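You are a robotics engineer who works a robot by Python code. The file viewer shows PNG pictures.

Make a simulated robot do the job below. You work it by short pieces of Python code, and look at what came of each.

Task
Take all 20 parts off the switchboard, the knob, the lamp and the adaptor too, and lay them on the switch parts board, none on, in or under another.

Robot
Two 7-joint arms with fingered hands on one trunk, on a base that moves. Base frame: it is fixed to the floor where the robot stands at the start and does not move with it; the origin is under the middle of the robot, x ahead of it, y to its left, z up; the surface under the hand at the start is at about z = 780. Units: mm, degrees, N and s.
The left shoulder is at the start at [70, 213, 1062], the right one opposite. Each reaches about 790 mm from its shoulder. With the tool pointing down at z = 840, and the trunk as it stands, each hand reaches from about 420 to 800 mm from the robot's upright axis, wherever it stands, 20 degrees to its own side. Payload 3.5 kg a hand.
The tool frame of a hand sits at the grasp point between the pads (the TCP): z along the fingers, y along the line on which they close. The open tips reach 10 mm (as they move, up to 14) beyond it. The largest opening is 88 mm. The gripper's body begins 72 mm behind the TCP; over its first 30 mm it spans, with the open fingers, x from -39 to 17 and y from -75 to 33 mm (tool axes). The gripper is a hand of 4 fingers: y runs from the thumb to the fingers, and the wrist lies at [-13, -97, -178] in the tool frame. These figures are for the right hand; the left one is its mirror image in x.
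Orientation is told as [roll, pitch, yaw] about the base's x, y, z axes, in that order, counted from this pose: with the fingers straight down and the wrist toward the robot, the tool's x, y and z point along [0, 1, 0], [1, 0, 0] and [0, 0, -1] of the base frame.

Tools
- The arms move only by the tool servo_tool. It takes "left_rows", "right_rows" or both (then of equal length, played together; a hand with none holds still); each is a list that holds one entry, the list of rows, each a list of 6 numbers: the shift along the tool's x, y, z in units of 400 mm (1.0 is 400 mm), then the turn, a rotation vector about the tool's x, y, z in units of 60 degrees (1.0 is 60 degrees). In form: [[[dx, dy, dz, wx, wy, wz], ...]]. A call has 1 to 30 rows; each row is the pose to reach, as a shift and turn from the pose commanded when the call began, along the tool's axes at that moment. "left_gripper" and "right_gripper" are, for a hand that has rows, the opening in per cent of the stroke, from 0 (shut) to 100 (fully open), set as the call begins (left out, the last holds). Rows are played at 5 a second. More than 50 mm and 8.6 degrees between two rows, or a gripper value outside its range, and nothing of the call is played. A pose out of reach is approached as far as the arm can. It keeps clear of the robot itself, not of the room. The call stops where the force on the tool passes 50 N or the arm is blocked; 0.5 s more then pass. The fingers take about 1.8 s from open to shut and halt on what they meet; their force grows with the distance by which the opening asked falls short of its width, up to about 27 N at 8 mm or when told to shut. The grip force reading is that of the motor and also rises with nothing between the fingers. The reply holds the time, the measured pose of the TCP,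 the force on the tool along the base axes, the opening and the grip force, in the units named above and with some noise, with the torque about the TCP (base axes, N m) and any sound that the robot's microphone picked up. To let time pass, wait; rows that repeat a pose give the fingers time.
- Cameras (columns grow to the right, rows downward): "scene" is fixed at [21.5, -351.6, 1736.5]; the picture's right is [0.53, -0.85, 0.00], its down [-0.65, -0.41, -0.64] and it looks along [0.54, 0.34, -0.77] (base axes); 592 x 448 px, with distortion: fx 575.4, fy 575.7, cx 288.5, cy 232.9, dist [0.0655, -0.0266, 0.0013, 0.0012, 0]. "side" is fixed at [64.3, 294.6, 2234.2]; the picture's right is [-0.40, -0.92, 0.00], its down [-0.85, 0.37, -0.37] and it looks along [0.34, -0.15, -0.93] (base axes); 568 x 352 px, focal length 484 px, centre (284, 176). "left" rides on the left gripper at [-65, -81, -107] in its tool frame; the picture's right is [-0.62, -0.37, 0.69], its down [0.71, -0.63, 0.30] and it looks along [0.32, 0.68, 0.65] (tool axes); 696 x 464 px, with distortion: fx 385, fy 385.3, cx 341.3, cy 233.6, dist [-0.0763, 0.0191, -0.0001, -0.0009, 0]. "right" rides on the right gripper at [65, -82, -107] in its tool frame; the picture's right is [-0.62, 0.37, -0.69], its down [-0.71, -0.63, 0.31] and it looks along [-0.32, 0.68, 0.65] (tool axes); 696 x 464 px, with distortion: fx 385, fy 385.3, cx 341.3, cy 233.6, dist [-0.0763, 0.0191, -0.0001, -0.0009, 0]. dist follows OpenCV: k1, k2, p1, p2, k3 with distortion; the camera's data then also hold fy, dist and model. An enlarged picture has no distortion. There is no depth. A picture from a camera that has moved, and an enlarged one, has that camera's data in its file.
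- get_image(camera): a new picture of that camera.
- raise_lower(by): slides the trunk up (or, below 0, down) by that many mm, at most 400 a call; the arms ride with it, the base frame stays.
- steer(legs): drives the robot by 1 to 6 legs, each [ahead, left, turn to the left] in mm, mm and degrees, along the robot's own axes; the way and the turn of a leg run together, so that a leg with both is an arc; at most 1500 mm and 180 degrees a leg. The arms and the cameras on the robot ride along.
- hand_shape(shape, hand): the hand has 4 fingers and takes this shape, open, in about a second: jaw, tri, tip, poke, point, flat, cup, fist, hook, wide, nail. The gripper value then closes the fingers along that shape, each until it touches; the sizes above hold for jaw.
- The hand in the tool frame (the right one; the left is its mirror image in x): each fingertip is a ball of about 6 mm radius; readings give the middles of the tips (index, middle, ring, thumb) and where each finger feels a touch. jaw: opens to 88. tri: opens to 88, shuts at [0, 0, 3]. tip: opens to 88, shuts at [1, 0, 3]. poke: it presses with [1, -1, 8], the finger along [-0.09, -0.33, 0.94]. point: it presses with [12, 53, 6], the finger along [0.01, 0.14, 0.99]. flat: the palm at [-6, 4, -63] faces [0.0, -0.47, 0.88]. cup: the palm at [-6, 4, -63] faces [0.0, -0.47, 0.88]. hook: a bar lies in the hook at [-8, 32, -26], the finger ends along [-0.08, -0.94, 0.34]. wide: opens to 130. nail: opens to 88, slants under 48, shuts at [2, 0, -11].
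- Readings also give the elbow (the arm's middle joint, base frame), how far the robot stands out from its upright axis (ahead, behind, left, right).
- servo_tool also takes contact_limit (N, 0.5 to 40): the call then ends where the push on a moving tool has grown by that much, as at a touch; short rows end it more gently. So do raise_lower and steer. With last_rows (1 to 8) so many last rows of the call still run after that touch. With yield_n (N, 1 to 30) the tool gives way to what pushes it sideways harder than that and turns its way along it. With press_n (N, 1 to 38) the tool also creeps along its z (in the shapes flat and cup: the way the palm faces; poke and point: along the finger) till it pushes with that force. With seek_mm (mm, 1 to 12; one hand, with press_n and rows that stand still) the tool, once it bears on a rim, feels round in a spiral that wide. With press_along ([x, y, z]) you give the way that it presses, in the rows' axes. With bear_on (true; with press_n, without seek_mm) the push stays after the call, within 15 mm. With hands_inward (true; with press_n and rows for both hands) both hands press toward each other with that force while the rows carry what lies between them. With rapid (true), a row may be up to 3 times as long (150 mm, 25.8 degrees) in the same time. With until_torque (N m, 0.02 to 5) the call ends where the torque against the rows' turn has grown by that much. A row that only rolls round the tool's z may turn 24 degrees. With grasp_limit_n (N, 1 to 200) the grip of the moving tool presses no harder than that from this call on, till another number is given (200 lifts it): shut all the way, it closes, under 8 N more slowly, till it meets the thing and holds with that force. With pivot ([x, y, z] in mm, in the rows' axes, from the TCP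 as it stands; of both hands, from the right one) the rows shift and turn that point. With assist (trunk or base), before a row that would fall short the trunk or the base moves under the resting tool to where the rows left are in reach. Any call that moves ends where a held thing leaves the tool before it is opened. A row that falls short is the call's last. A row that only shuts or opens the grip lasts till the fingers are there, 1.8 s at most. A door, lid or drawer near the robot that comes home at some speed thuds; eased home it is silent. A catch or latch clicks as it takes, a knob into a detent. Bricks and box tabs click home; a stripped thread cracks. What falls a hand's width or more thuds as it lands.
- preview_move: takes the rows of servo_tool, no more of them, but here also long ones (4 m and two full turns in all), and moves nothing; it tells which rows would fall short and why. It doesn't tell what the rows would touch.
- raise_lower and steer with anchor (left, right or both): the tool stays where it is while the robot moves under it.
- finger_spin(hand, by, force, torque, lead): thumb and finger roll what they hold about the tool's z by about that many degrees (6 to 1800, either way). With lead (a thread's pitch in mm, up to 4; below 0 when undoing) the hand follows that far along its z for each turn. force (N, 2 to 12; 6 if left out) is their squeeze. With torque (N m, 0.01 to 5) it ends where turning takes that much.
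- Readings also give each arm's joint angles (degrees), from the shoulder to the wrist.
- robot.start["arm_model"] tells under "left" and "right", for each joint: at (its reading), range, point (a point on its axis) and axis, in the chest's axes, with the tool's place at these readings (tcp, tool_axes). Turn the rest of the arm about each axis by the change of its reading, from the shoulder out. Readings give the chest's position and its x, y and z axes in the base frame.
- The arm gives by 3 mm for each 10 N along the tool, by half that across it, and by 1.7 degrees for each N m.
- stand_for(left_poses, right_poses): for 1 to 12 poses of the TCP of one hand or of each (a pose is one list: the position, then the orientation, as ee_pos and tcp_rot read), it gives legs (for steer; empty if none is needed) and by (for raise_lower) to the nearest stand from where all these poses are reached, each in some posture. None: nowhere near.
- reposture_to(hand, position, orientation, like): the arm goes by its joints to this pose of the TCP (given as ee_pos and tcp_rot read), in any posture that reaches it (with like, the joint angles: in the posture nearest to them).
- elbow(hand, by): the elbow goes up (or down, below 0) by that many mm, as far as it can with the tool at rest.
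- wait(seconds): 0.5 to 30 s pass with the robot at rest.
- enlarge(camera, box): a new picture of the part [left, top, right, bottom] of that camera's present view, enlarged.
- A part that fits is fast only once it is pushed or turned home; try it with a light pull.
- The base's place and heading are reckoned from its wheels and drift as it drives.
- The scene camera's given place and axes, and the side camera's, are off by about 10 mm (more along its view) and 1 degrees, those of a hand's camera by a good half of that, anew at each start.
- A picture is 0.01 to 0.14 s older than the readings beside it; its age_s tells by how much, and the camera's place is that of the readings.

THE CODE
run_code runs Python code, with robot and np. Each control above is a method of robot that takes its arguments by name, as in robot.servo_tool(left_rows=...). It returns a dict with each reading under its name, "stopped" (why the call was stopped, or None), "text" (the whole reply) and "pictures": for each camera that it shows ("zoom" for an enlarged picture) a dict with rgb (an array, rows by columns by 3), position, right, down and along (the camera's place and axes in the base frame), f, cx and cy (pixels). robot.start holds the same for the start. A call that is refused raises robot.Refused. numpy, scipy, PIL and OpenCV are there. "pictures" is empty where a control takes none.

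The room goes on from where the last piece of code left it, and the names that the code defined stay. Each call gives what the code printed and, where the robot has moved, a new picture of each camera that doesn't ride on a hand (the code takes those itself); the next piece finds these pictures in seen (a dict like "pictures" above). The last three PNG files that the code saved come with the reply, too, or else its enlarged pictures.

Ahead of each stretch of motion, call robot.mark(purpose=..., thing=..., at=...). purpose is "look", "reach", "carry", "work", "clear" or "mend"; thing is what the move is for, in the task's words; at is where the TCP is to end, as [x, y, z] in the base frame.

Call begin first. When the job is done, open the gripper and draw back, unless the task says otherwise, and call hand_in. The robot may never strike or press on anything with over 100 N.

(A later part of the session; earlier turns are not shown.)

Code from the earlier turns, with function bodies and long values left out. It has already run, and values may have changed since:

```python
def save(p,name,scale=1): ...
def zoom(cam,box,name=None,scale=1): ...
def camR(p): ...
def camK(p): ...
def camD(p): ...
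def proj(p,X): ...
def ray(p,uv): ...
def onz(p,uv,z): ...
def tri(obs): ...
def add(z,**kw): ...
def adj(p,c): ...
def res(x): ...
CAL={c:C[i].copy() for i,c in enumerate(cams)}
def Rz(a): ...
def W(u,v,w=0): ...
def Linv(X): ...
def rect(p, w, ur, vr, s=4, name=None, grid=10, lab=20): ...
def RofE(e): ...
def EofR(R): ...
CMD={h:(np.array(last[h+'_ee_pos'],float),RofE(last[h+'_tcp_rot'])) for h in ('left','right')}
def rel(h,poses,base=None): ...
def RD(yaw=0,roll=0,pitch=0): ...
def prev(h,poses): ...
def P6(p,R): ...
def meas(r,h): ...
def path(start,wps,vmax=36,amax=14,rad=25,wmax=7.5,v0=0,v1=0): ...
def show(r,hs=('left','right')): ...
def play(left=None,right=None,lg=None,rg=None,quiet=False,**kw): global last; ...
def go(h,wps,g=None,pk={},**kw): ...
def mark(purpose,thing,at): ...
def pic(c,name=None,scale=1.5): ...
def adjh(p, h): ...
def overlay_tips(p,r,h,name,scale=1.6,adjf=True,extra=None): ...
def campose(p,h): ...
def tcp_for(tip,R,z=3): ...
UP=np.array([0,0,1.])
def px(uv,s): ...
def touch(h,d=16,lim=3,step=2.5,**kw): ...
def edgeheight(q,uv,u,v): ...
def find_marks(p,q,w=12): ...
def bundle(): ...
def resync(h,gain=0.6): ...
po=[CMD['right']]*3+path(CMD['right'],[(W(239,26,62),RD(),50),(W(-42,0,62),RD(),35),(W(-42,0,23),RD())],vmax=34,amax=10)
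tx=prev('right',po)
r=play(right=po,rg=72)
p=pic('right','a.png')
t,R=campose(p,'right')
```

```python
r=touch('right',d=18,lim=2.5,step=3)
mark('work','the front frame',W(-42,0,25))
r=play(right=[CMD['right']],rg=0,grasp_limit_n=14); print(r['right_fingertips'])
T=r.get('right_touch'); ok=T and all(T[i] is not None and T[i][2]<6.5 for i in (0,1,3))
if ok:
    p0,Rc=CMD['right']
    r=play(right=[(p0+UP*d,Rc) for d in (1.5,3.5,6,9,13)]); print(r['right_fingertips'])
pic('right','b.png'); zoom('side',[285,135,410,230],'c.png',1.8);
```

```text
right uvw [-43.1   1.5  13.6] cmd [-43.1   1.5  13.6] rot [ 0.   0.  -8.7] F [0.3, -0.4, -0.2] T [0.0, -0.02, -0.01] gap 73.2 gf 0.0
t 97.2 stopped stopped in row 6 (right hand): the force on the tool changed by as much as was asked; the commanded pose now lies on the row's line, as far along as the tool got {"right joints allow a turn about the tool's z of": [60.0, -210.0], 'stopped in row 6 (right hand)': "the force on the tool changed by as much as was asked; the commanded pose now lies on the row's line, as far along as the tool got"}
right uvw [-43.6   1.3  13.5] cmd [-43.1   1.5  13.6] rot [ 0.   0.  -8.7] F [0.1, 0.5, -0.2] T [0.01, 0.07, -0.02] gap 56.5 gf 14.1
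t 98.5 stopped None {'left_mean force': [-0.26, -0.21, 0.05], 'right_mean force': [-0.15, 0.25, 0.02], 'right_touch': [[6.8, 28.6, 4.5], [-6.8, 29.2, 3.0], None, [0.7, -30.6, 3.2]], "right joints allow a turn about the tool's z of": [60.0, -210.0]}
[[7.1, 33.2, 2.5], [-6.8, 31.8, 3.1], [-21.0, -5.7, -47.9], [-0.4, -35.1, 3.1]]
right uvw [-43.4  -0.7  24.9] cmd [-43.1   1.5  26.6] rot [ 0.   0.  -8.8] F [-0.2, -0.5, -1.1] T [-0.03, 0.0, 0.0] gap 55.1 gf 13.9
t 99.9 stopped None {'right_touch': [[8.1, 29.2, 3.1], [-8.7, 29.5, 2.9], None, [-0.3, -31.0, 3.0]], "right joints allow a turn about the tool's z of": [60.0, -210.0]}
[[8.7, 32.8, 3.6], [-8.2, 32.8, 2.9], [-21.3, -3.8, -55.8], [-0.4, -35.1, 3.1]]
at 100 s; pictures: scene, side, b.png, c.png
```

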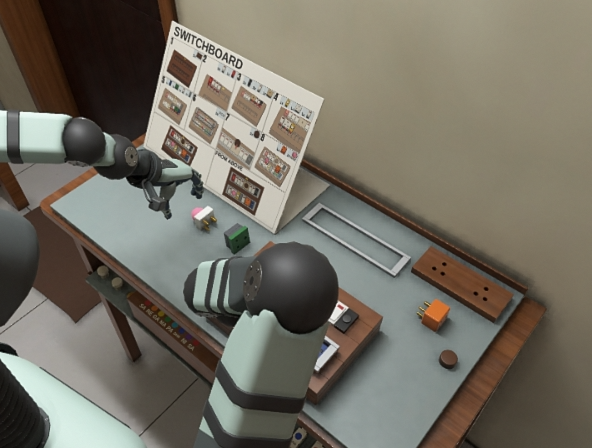

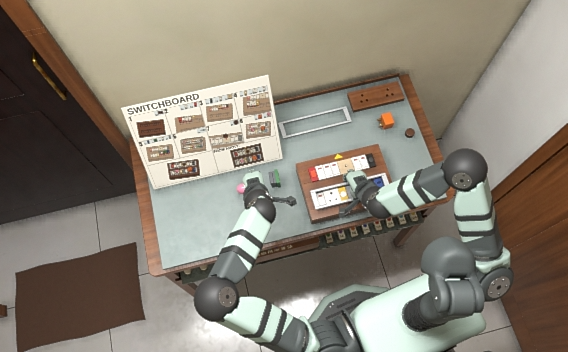

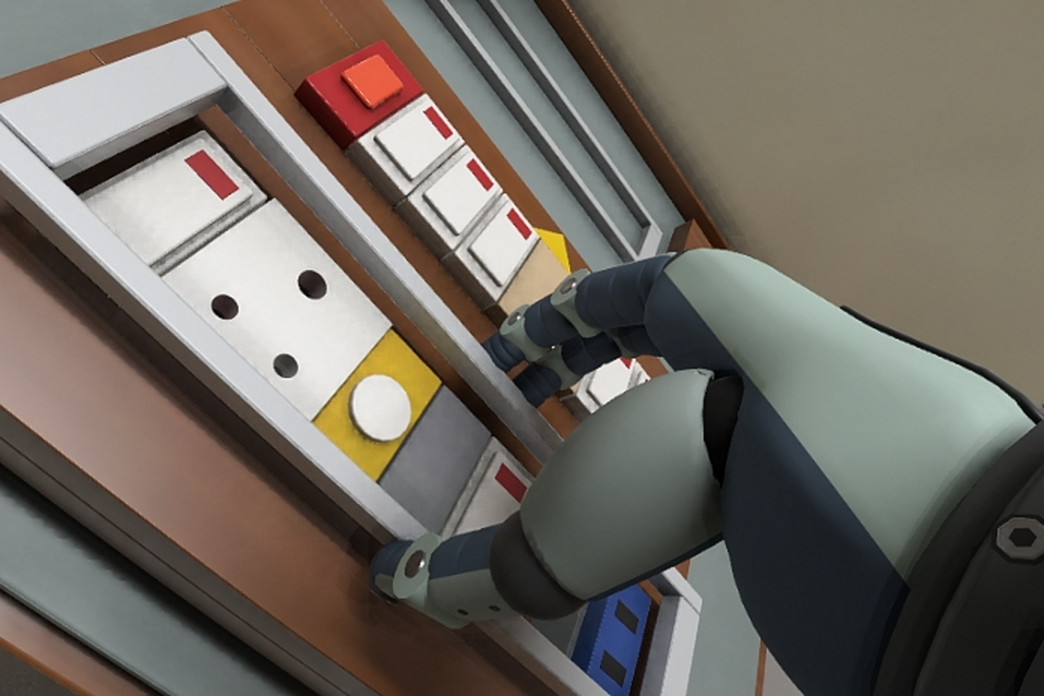

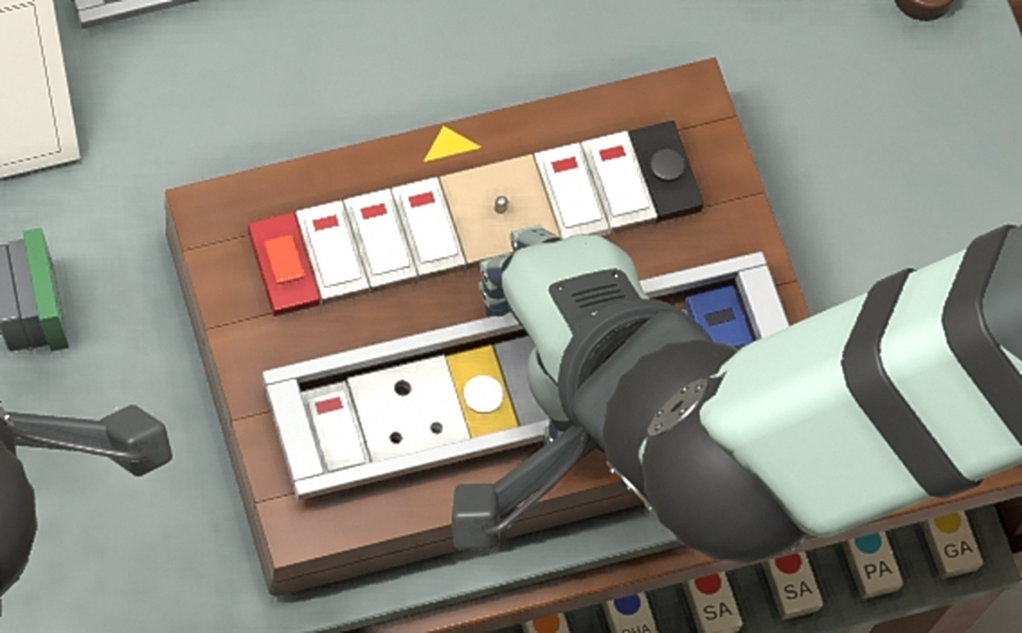

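```python
mark('carry','the front frame',W(156,15,-37))
po=path(CMD['right'],[(CMD['right'][0]+UP*34,RD(),20),(W(156,15,58),RD(),32),(W(156,15,-28),RD())],vmax=28,amax=7)
tx=prev('right',po);print(len(po),tx[:60])
if tx.startswith('every'):
    r=play(right=po)
    r=touch('right',d=14,lim=2.5)
    pic('right','a.png')
    zoom('side',[270,70,420,170],'b.png',1.8)
```

```text
15 every row is in reach
right fingertips at the last pose, as 
right uvw [157.6  12.9 -30.2] cmd [156.  15. -28.] rot [ 0.   0.  -8.7] F [0.4, 0.2, 0.2] T [-0.03, 0.02, -0.01] gap 55.1 gf 13.9
t 103.3 stopped None {'right_touch': [[8.1, 29.1, 2.1], [-8.3, 28.9, 3.2], None, [0.6, -31.3, 3.4]], "right joints allow a turn about the tool's z of": [40.0, -90.0]}
right uvw [156.3  13.3 -37.2] cmd [156.3  13.3 -37.2] rot [ 0.  -0.1 -8.7] F [1.6, 0.5, 1.3] T [-0.02, -0.03, -0.05] gap 55.1 gf 14.1
t 104.9 stopped stopped in row 6 (right hand): the force on the tool changed by as much as was asked; the commanded pose now lies on the row's line, as far along as the tool got {'right_touch': [[8.6, 28.9, 3.4], [-7.8, 29.2, 4.0], None, [-0.1, -31.1, 3.4]], "right joints allow a turn about the tool's z of": [40.0, -90.0], 'stopped in row 6 (right hand)': "the force on the tool changed by as much as was asked; the commanded pose now lies on the row's line, as far along as the tool got"}
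at 105 s; pictures: scene, side, a.png, b.png
```

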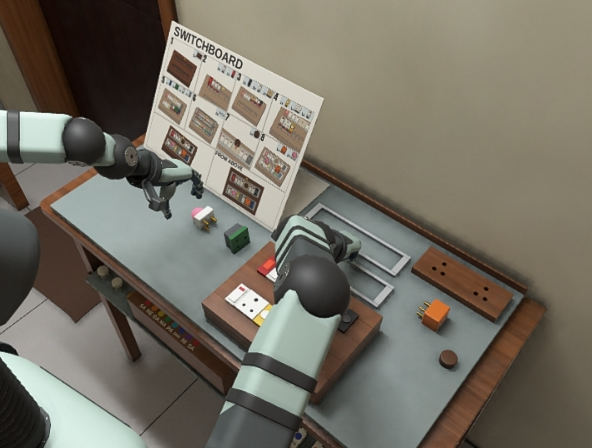

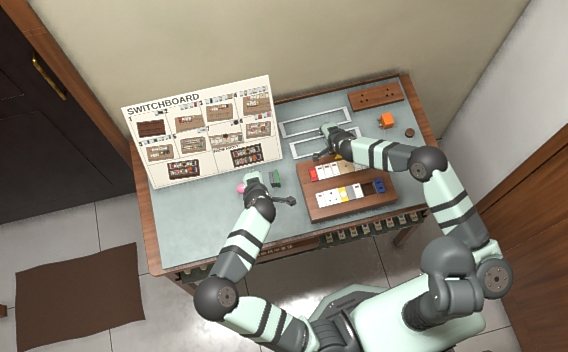

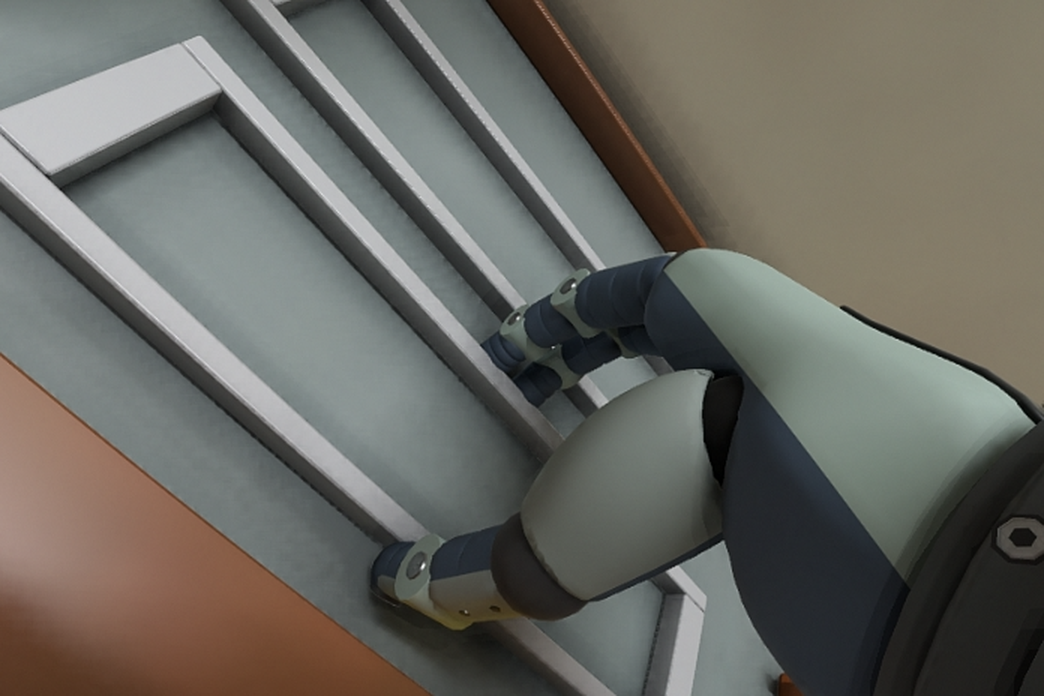

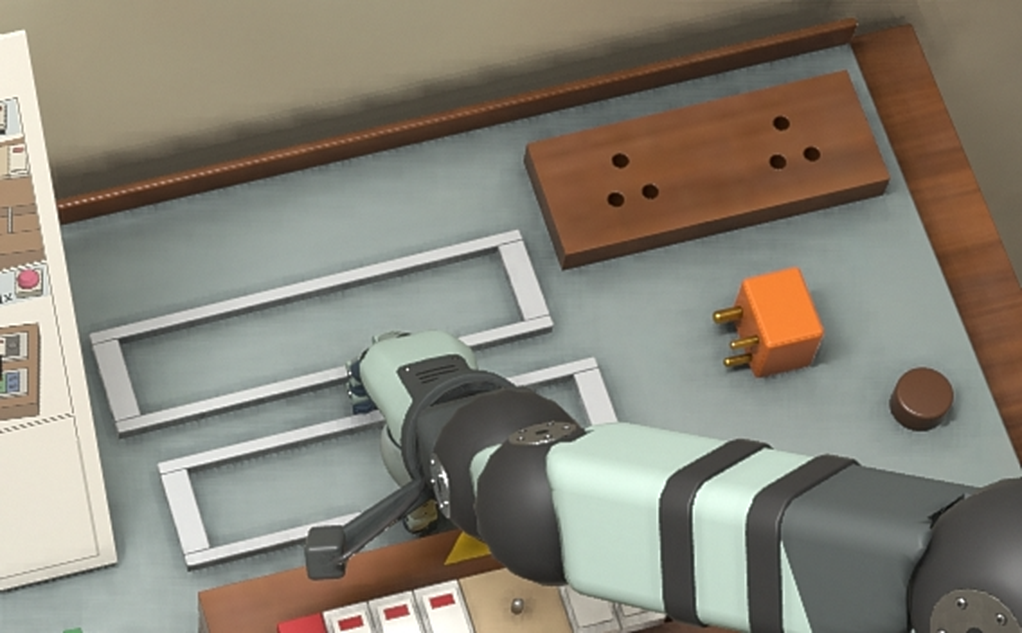

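```python
def reach(h,u,v,thing,g,hold=3,top=60,w=22):
    mark('reach',thing,W(u,v,13))
    p0,Rc=CMD[h]; l=Linv(p0)
    wps=[(W(u,v,top),RD(),32),(W(u,v,w),RD())]
    if l[2]<top-15: wps=[(W(l[0],l[1],top),RD(),45)]+wps
    po=[CMD[h]]*hold+path(CMD[h],wps,vmax=36,amax=10)
    tx=prev(h,po); assert tx.startswith('every'),tx
    return play(**{h:po,h[0]+'g':g})
def grip(h,thing,lim=18,idx=(0,1,3)):
    r=touch(h,d=15,lim=2.5,step=3)
    assert r['stopped'] and Linv(meas(r,h)[0])[2]<16,'touch height'
    mark('work',thing,CMD[h][0]+UP*12)
    r=play(**{h:[CMD[h]],h[0]+'g':0},grasp_limit_n=lim); print(r[h+'_fingertips'])
    T=r.get(h+'_touch'); assert T and all(T[i] is not None and T[i][2]<6.5 for i in idx),'touch pattern'
    p0,Rc=CMD[h]
    r=play(**{h:[(p0+UP*d,Rc) for d in (1.5,3,4.5,6.5,9,12)]}); print(r[h+'_fingertips'])
    return r
r=reach('right',43.5,-11.5,'the regulator module',67)
pic('right','a.png')
r=grip('right','the regulator module')
pic('right','b.png');
```

```text
right uvw [ 42.5 -11.1  21.9] cmd [ 43.5 -11.5  22. ] rot [ 0.  -0.1 -8.7] F [0.0, 0.7, 0.9] T [0.01, 0.01, 0.0] gap 67.2 gf 0.0
t 108.8 stopped None {"right joints allow a turn about the tool's z of": [70.0, -260.0]}
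right uvw [43.9 -9.6 12.3] cmd [43.9 -9.6 12.3] rot [ 0.  -0.1 -8.7] F [0.0, -0.2, 0.6] T [-0.01, -0.05, -0.01] gap 67.2 gf 0.1
t 110.3 stopped stopped in row 5 (right hand): the force on the tool changed by as much as was asked; the commanded pose now lies on the row's line, as far along as the tool got {'right_touch': [None, [-9.9, 40.3, 9.5], None, None], "right joints allow a turn about the tool's z of": [70.0, -260.0], 'stopped in row 5 (right hand)': "the force on the tool changed by as much as was asked; the commanded pose now lies on the row's line, as far along as the tool got"}
right uvw [44.2 -9.7 12.5] cmd [43.9 -9.6 12.3] rot [ 0.  -0.1 -8.7] F [0.0, -0.5, 0.4] T [-0.01, -0.01, -0.02] gap 39.6 gf 18.3
t 112.0 stopped None {'left_mean force': [0.08, -0.04, 0.12], 'right_mean force': [0.51, 0.09, 0.68], 'right_touch': [[8.1, 20.1, 4.2], [-8.3, 19.9, 5.1], None, [-0.2, -27.0, 2.9]], "right joints allow a turn about the tool's z of": [70.0, -260.0]}
[[6.9, 23.2, 4.3], [-8.0, 25.0, 3.0], [-21.4, -6.6, -46.9], [-0.7, -29.0, 2.3]]
right uvw [ 44.3 -10.6  23.8] cmd [43.9 -9.6 24.3] rot [ 0.  -0.1 -8.8] F [1.2, -0.9, -1.4] T [0.02, -0.04, -0.07] gap 35.0 gf 18.1
t 113.6 stopped None {'right_touch': [[7.3, 18.9, 3.8], [-7.0, 20.1, 2.6], None, [0.9, -26.2, 2.9]], "right joints allow a turn about the tool's z of": [70.0, -260.0], 'heard': 'pop'}
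[[7.8, 23.0, 3.1], [-7.4, 23.1, 2.7], [-21.0, -3.9, -55.1], [1.2, -29.3, 2.7]]
at 114 s; pictures: scene, side, a.png, b.png
```

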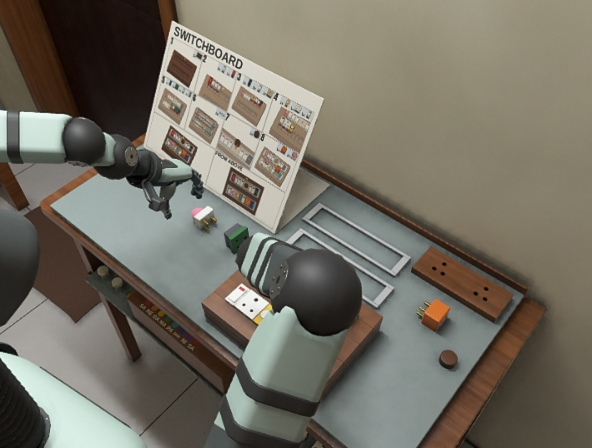

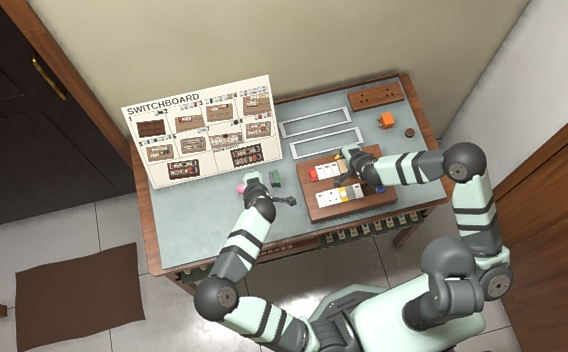

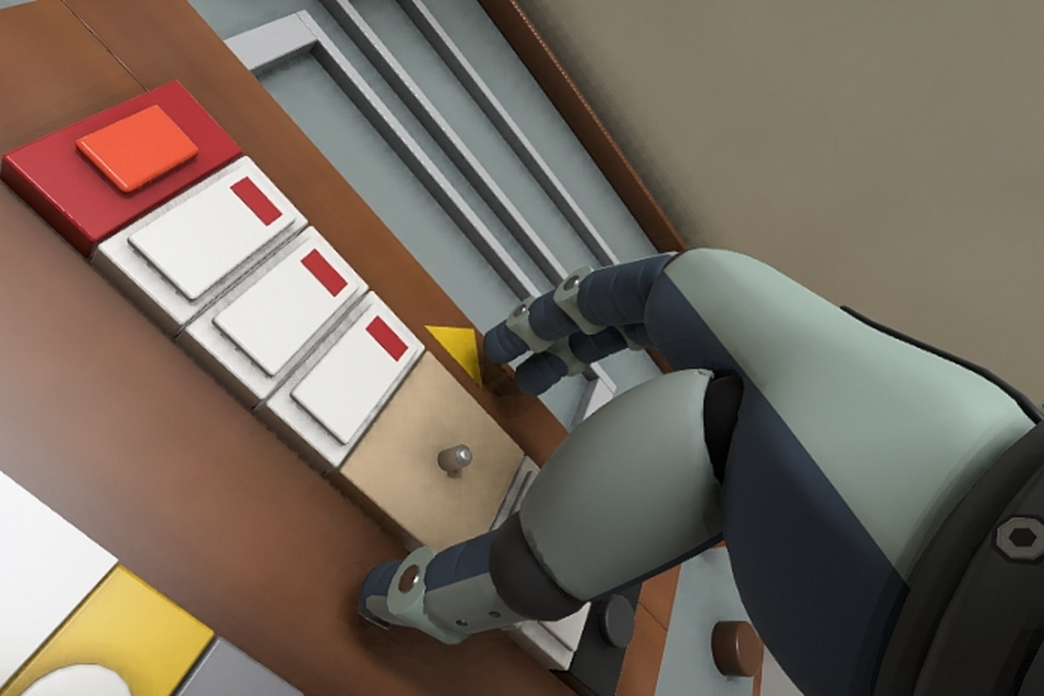

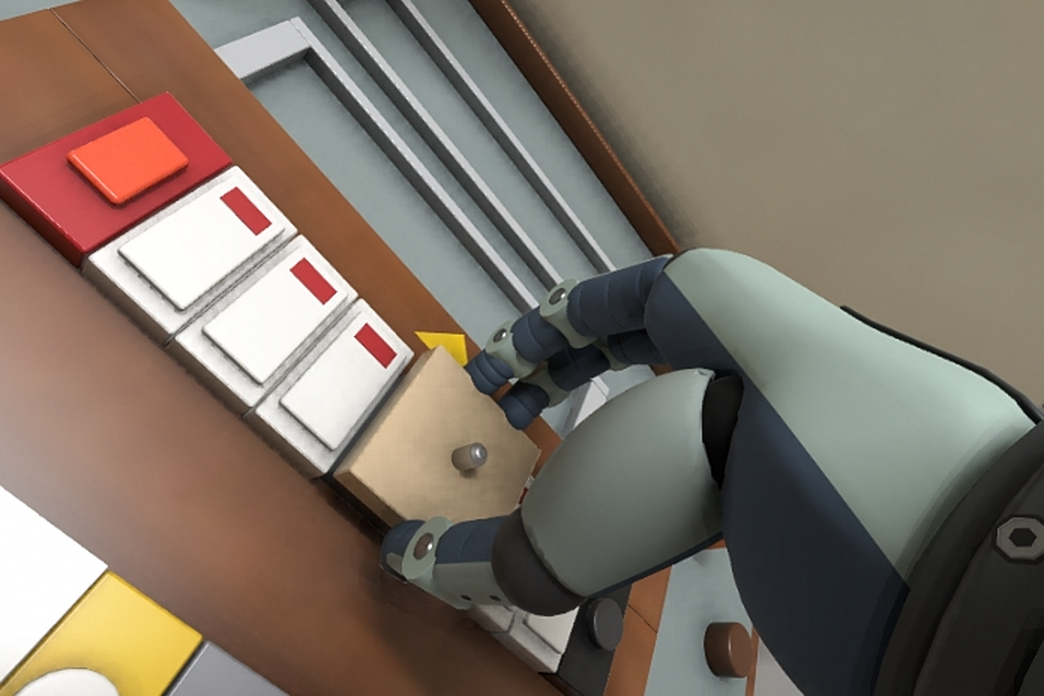

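```python
def carry(h,u,v,thing,top=68,wdn=-10,lim=None,d=16):
    mark('carry',thing,W(u,v,-19))
    p0,Rc=CMD[h]; l=Linv(p0)
    po=path(CMD[h],[(W(l[0],l[1],top),RD(),22),(W(u,v,top),RD(),rad_dn(u,v)),(W(u,v,wdn),RD())],vmax=34,amax=9)
    tx=prev(h,po); assert tx.startswith('every'),tx
    kw={} if lim is None else dict(grasp_limit_n=lim)
    r=play(**{h:po},**kw); assert r['stopped'] is None and r.get(h+'_touch'),'lost'
    r=touch(h,d=d,lim=2.5,step=2.7)
    return r
def rad_dn(u,v): return float(np.clip(abs(v)-135-15,20,60))
r=carry('right',45,-257,'the regulator module')
pic('right','a.png');
```

```text
right uvw [  44.9 -258.4   -9.2] cmd [  45. -257.  -10.] rot [-0.1  0.4 -8.8] F [0.2, -0.2, -0.7] T [0.0, 0.02, -0.02] gap 35.1 gf 17.6
t 117.3 stopped None {'right_touch': [[8.4, 18.8, 2.6], [-7.3, 19.2, 3.2], None, [0.0, -26.0, 3.0]], "right joints allow a turn about the tool's z of": [230.0, -230.0]}
right uvw [  43.6 -258.3  -17. ] cmd [  43.6 -258.3  -17. ] rot [-0.1  0.4 -8.8] F [0.1, -0.8, 0.3] T [-0.04, -0.02, 0.03] gap 34.6 gf 17.5
t 118.9 stopped stopped in row 5 (right hand): the force on the tool changed by as much as was asked; the commanded pose now lies on the row's line, as far along as the tool got {'right_touch': [[7.6, 18.1, 3.0], [-6.4, 19.0, 3.1], None, [0.2, -26.1, 2.4]], "right joints allow a turn about the tool's z of": [230.0, -230.0], 'stopped in row 5 (right hand)': "the force on the tool changed by as much as was asked; the commanded pose now lies on the row's line, as far along as the tool got"}
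at 119 s; pictures: scene, side, a.png
```

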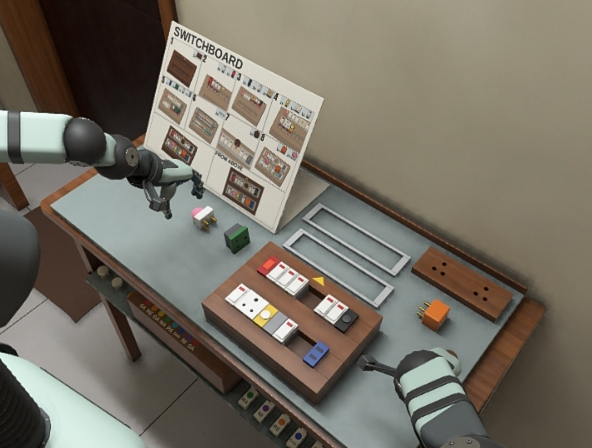

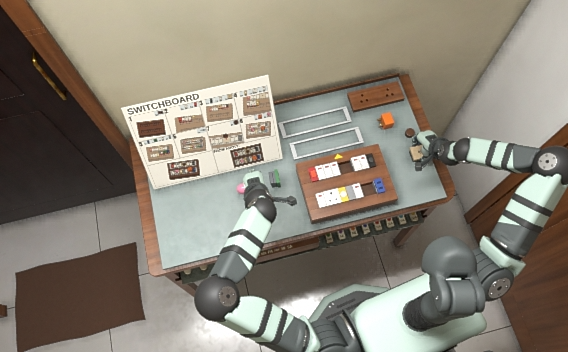

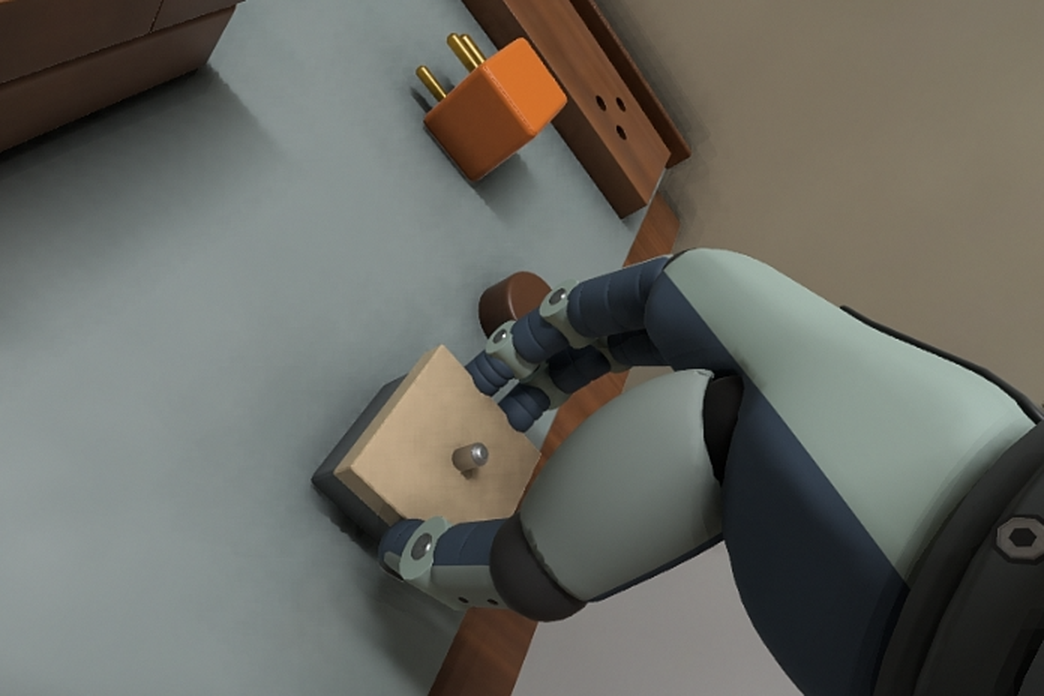

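```python
mark('reach','the blue module',W(-42.5,-92,13))
l=Linv(CMD['right'][0])
po=[CMD['right']]*3+path(CMD['right'],[(W(l[0],l[1],62),RD(),50),(W(-42.5,-92,60),RD())],vmax=36,amax=10)
r=play(right=po,rg=60)
r=robot.hand_shape(shape='tip',hand='right'); last=r; print(r['right_fingertips'],r['right_finger_gap']); show(r,('right',))
resync('right',0.5)
r=go('right',[(W(-42.5,-92,22),RD())],g=60,pk=dict(vmax=14,amax=6)); print(r['right_fingertips'])
p=pic('right','a.png'); zoom('scene',[270,290,390,400],'b.png',1.6);
```

```text
right uvw [-40.3 -92.1  58.4] cmd [-42.5 -92.   60. ] rot [ 0.2  0.  -8.9] F [0.0, 0.5, 0.5] T [0.0, -0.01, 0.02] gap 59.8 gf 0.0
t 123.8 stopped None {"right joints allow a turn about the tool's z of": [200.0, -210.0]}
[[0.7, 49.1, 2.3], [-7.6, -2.8, -38.2], [-21.2, -6.5, -46.2], [0.0, -50.2, 0.7]] 82.2
right uvw [-40.2 -92.1  58.5] cmd [-42.5 -92.   60. ] rot [ 0.2  0.  -8.9] F [-0.4, -0.4, 0.2] T [0.0, 0.02, 0.01] gap 82.2 gf 0.0
t 124.7 stopped None {}
right uvw [-43.8 -92.5  20.1] cmd [-42.5 -92.   22. ] rot [ 0.1  0.  -8.9] F [0.1, 0.6, 0.6] T [0.03, 0.01, -0.02] gap 59.6 gf 0.1
t 126.1 stopped None {"right joints allow a turn about the tool's z of": [200.0, -210.0]}
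[[0.0, 35.0, 3.0], [-5.9, -2.7, -39.4], [-21.2, -6.5, -46.2], [-0.4, -35.7, 3.5]]
at 126 s; pictures: scene, side, a.png, b.png
```

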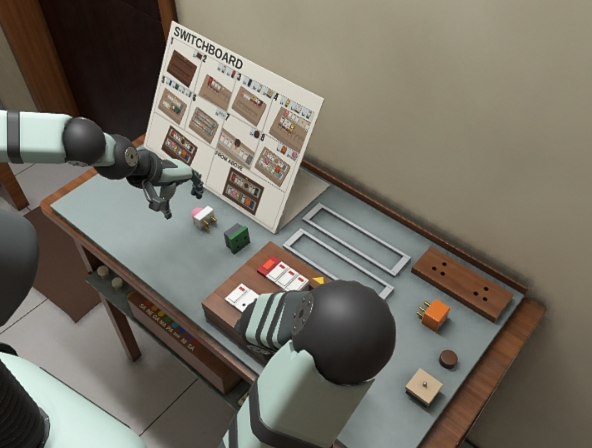

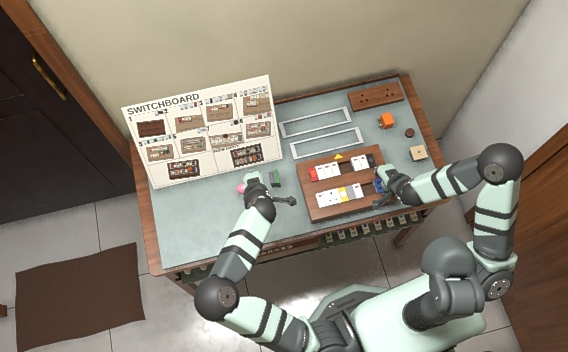

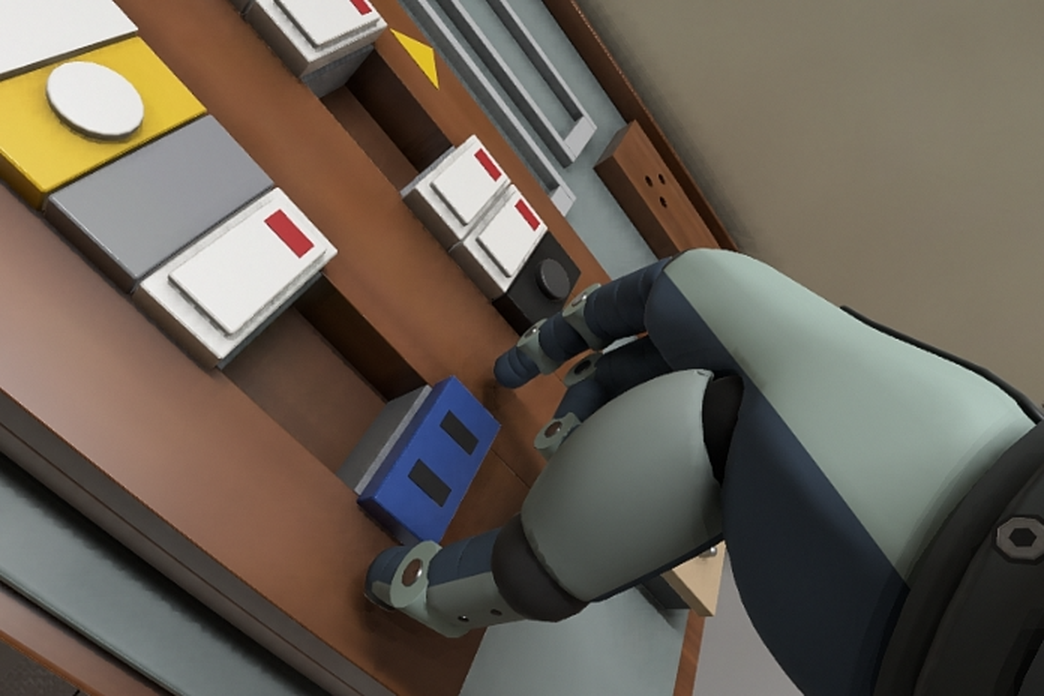

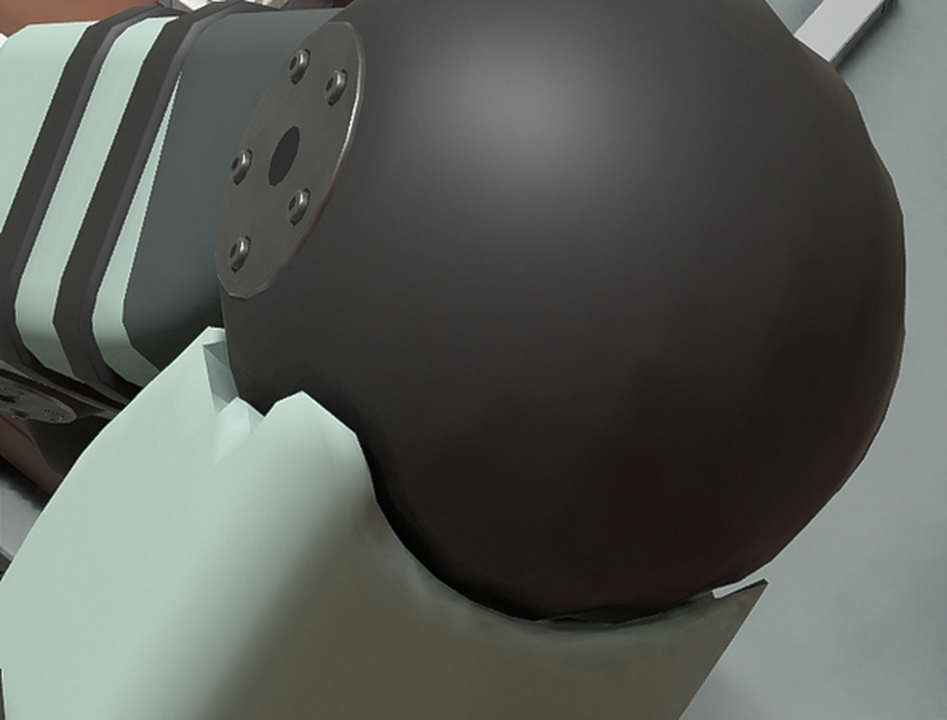

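```python
r=grip('right','the blue module',lim=16,idx=(0,3))
pic('right','b.png');
```

```text
right uvw [-41.8 -93.5  13.1] cmd [-41.8 -93.5  13.1] rot [ 0.2  0.  -8.9] F [0.4, -0.3, -0.1] T [0.0, -0.04, 0.03] gap 60.0 gf 0.1
t 127.7 stopped stopped in row 5 (right hand): the force on the tool changed by as much as was asked; the commanded pose now lies on the row's line, as far along as the tool got {"right joints allow a turn about the tool's z of": [200.0, -210.0], 'stopped in row 5 (right hand)': "the force on the tool changed by as much as was asked; the commanded pose now lies on the row's line, as far along as the tool got"}
right uvw [-43.8 -92.8  11. ] cmd [-41.8 -93.5  13.1] rot [ 0.2 -0.1 -8.9] F [-0.5, 0.8, 1.5] T [0.03, -0.05, 0.02] gap 37.6 gf 15.6
t 129.3 stopped None {'left_mean force': [-0.11, -0.09, -0.09], 'right_mean force': [-0.06, 0.11, 0.15], 'right_touch': [[0.0, 21.3, 4.4], None, None, [0.1, -24.1, 3.1]], "right joints allow a turn about the tool's z of": [200.0, -210.0]}
[[0.5, 23.9, 3.4], [-7.2, -2.9, -44.3], [-21.4, -6.1, -50.4], [0.4, -27.5, 2.6]]
right uvw [-42.3 -92.7  24.8] cmd [-41.8 -93.5  25.1] rot [ 0.2 -0.1 -8.9] F [0.2, 0.8, -2.9] T [0.01, 0.0, 0.01] gap 36.1 gf 16.0
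t 130.9 stopped None {'right_touch': [[-0.7, 21.2, 3.4], None, None, [-0.2, -23.9, 2.6]], "right joints allow a turn about the tool's z of": [200.0, -210.0]}
[[-0.7, 23.5, 3.1], [-7.6, -2.3, -49.4], [-20.8, -3.6, -55.3], [0.4, -27.5, 2.6]]
at 131 s; pictures: scene, side, b.png
```

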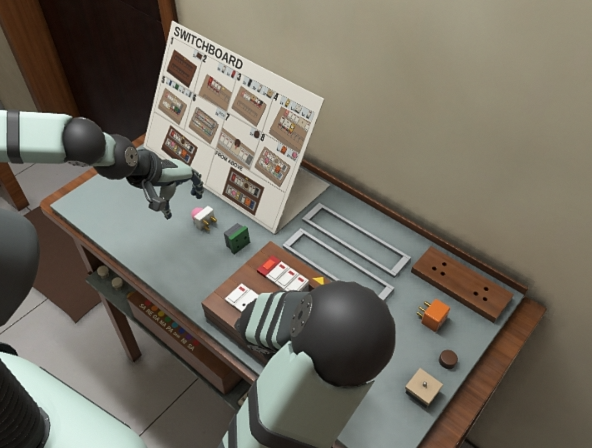

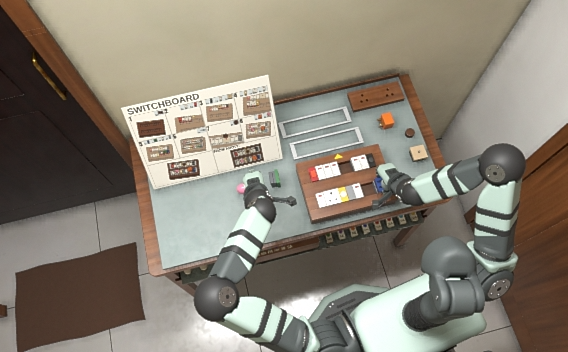

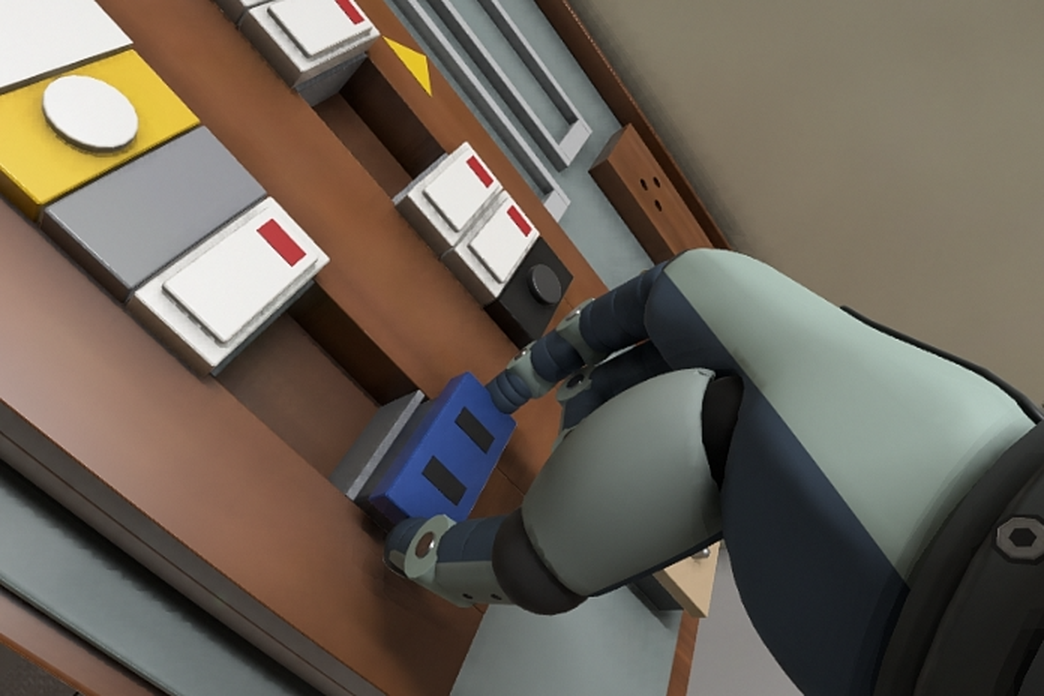

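```python
zoom('right',[190,220,400,400],'a.png',1.5)
rect(adj(zoom('side',[285,135,410,230]),CAL['side']),0,(-110,110),(-150,150),4,'b.png');
```

```text
at 131 s; pictures: a.png, b.png
```

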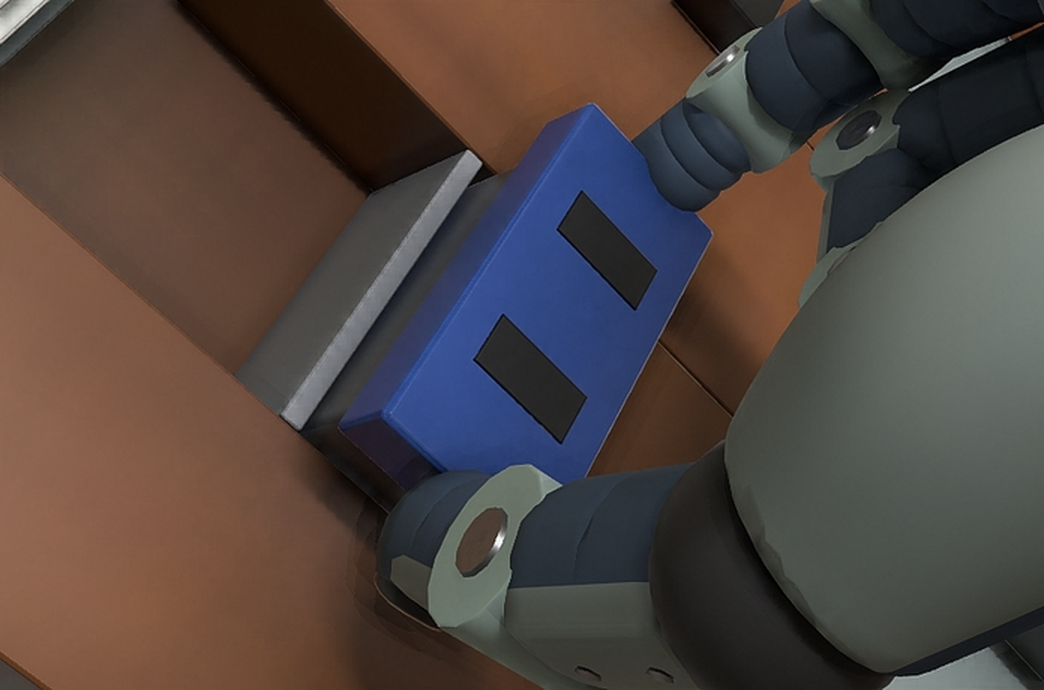

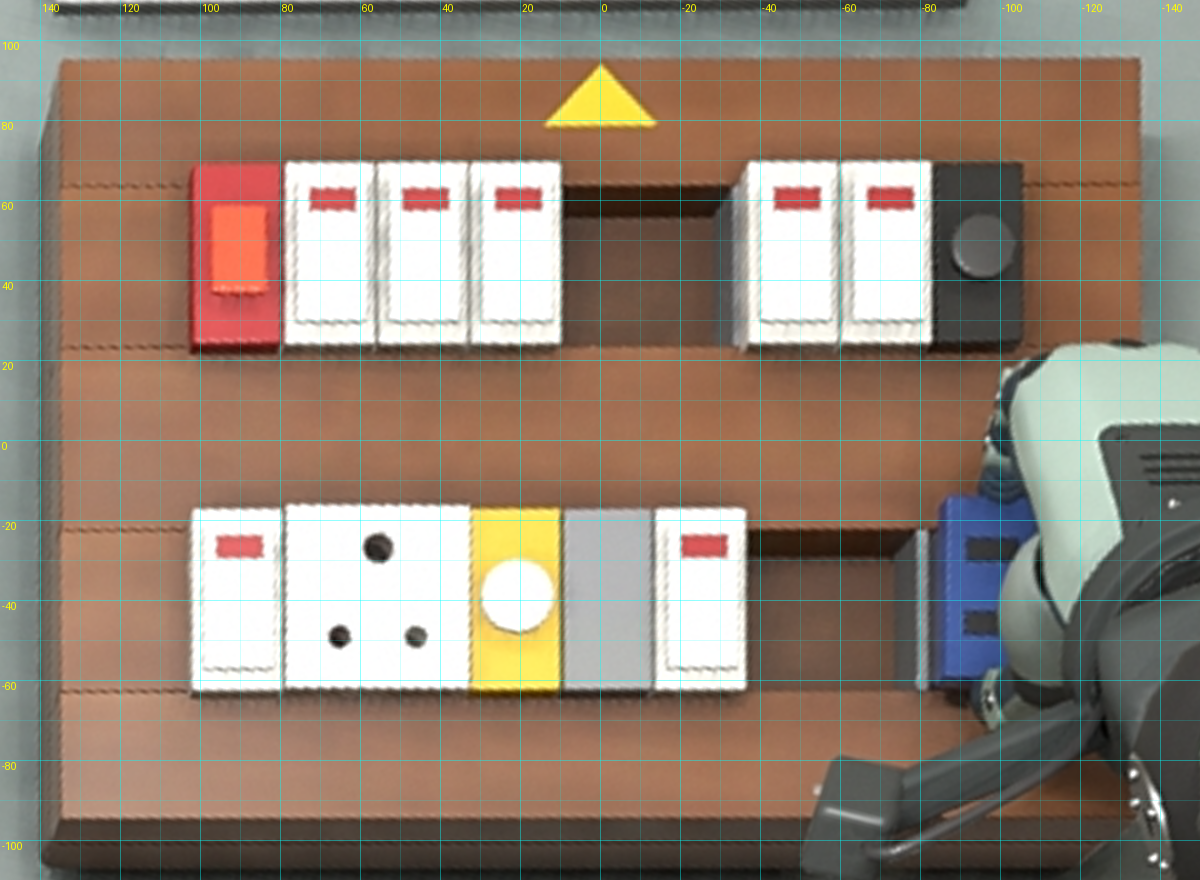

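```python
r=carry('right',-48,-256,'the blue module')
pic('right','a.png');
```

```text
right uvw [ -49.3 -255.5  -10.6] cmd [ -48. -256.  -10.] rot [-0.2 -0.2 -8.2] F [-0.1, -0.1, -0.1] T [-0.01, 0.02, 0.0] gap 35.9 gf 16.3
t 133.7 stopped None {'right_touch': [[-0.7, 21.4, 2.4], None, None, [-2.5, -24.0, 3.0]], "right joints allow a turn about the tool's z of": [220.0, -200.0], 'heard': 'pop'}
right uvw [ -48.1 -255.4  -17.3] cmd [ -48.1 -255.4  -17.3] rot [-0.1 -0.2 -8.3] F [0.1, -0.2, 0.4] T [-0.03, 0.01, 0.0] gap 35.9 gf 16.5
t 135.2 stopped stopped in row 5 (right hand): the force on the tool changed by as much as was asked; the commanded pose now lies on the row's line, as far along as the tool got {'right_touch': [[-1.1, 20.1, 3.1], None, None, [-0.5, -23.7, 2.3]], "right joints allow a turn about the tool's z of": [220.0, -200.0], 'stopped in row 5 (right hand)': "the force on the tool changed by as much as was asked; the commanded pose now lies on the row's line, as far along as the tool got"}
at 135 s; pictures: scene, side, a.png
```

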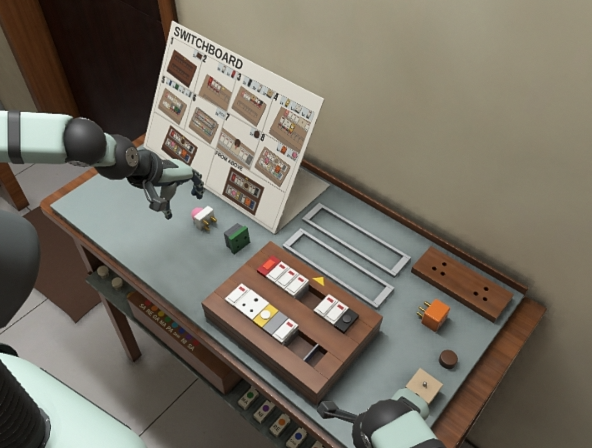

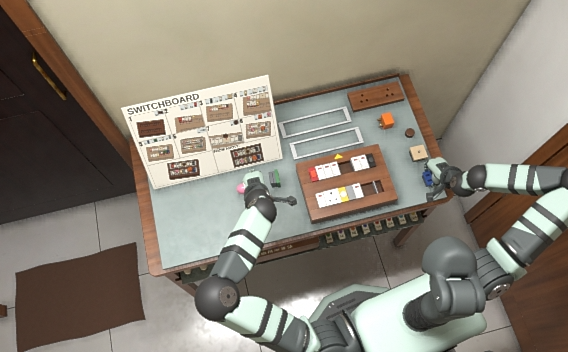

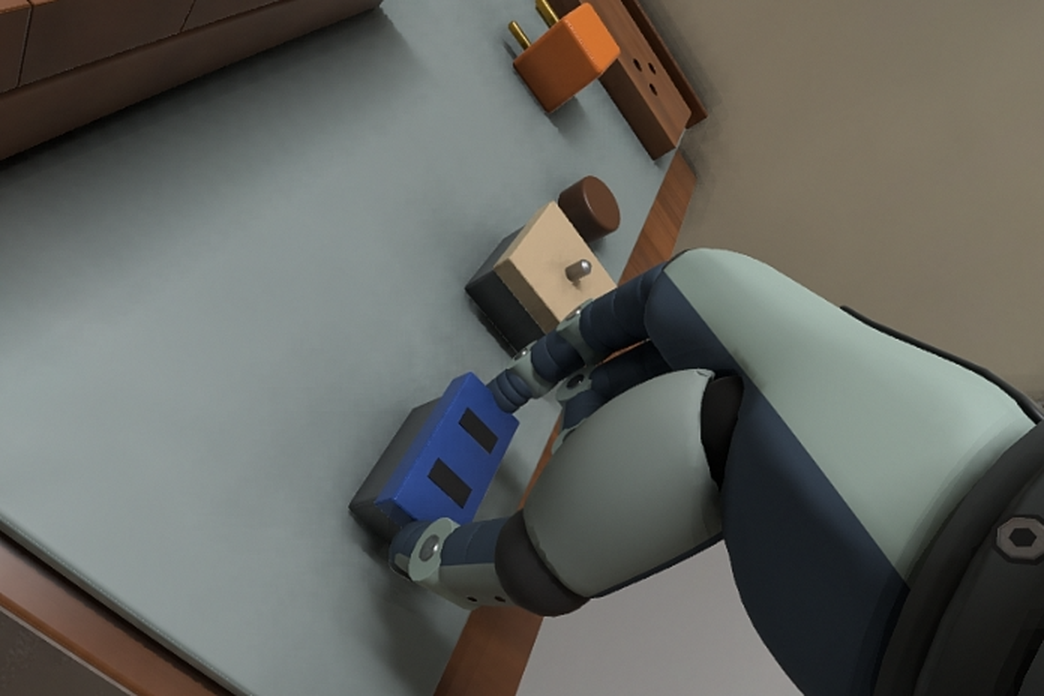

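```python
r=reach('right',-42.5,-23,'the front right white switch',59)
zoom('right',[150,180,440,440],'a.png',1.3)
r=grip('right','the front right white switch',lim=16,idx=(0,3))
pic('right','b.png');
```

```text
right uvw [-41.1 -22.4  21.4] cmd [-42.5 -23.   22. ] rot [ 0.   0.2 -9. ] F [-0.5, 0.0, 1.6] T [-0.02, -0.03, -0.02] gap 60.0 gf 0.1
t 139.8 stopped None {"right joints allow a turn about the tool's z of": [60.0, -210.0]}
right uvw [-42.4 -21.2  12.8] cmd [-42.4 -21.2  12.8] rot [ 0.   0.2 -9. ] F [0.8, -0.2, -1.0] T [0.01, -0.01, 0.0] gap 60.0 gf 0.0
t 141.3 stopped stopped in row 5 (right hand): the force on the tool changed by as much as was asked; the commanded pose now lies on the row's line, as far along as the tool got {"right joints allow a turn about the tool's z of": [50.0, -210.0], 'stopped in row 5 (right hand)': "the force on the tool changed by as much as was asked; the commanded pose now lies on the row's line, as far along as the tool got"}
right uvw [-42.2 -21.3  12.9] cmd [-42.4 -21.2  12.8] rot [ 0.1  0.1 -9. ] F [0.6, 0.7, -0.3] T [0.0, -0.07, 0.01] gap 39.9 gf 15.9
t 142.8 stopped None {'left_mean force': [0.04, 0.1, -0.18], 'right_mean force': [0.3, 0.32, 0.34], 'right_touch': [[-0.4, 20.9, 3.8], None, None, [0.5, -23.7, 1.9]], "right joints allow a turn about the tool's z of": [50.0, -210.0]}
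[[-0.3, 24.1, 2.9], [-7.3, -2.8, -41.6], [-20.6, -6.7, -47.6], [0.4, -28.0, 2.0]]
right uvw [-42.8 -22.3  22.2] cmd [-42.4 -21.2  24.8] rot [ 0.   0.1 -9. ] F [0.5, 0.0, -3.2] T [0.01, 0.0, -0.01] gap 34.8 gf 16.0
t 144.4 stopped None {'right_touch': [[-0.8, 21.0, 3.3], None, None, [0.2, -23.1, 2.7]], "right joints allow a turn about the tool's z of": [50.0, -210.0]}
[[-0.3, 23.0, 2.3], [-7.4, -1.5, -48.9], [-20.7, -2.9, -55.3], [-0.1, -28.1, 2.4]]
at 144 s; pictures: scene, side, a.png, b.png
```

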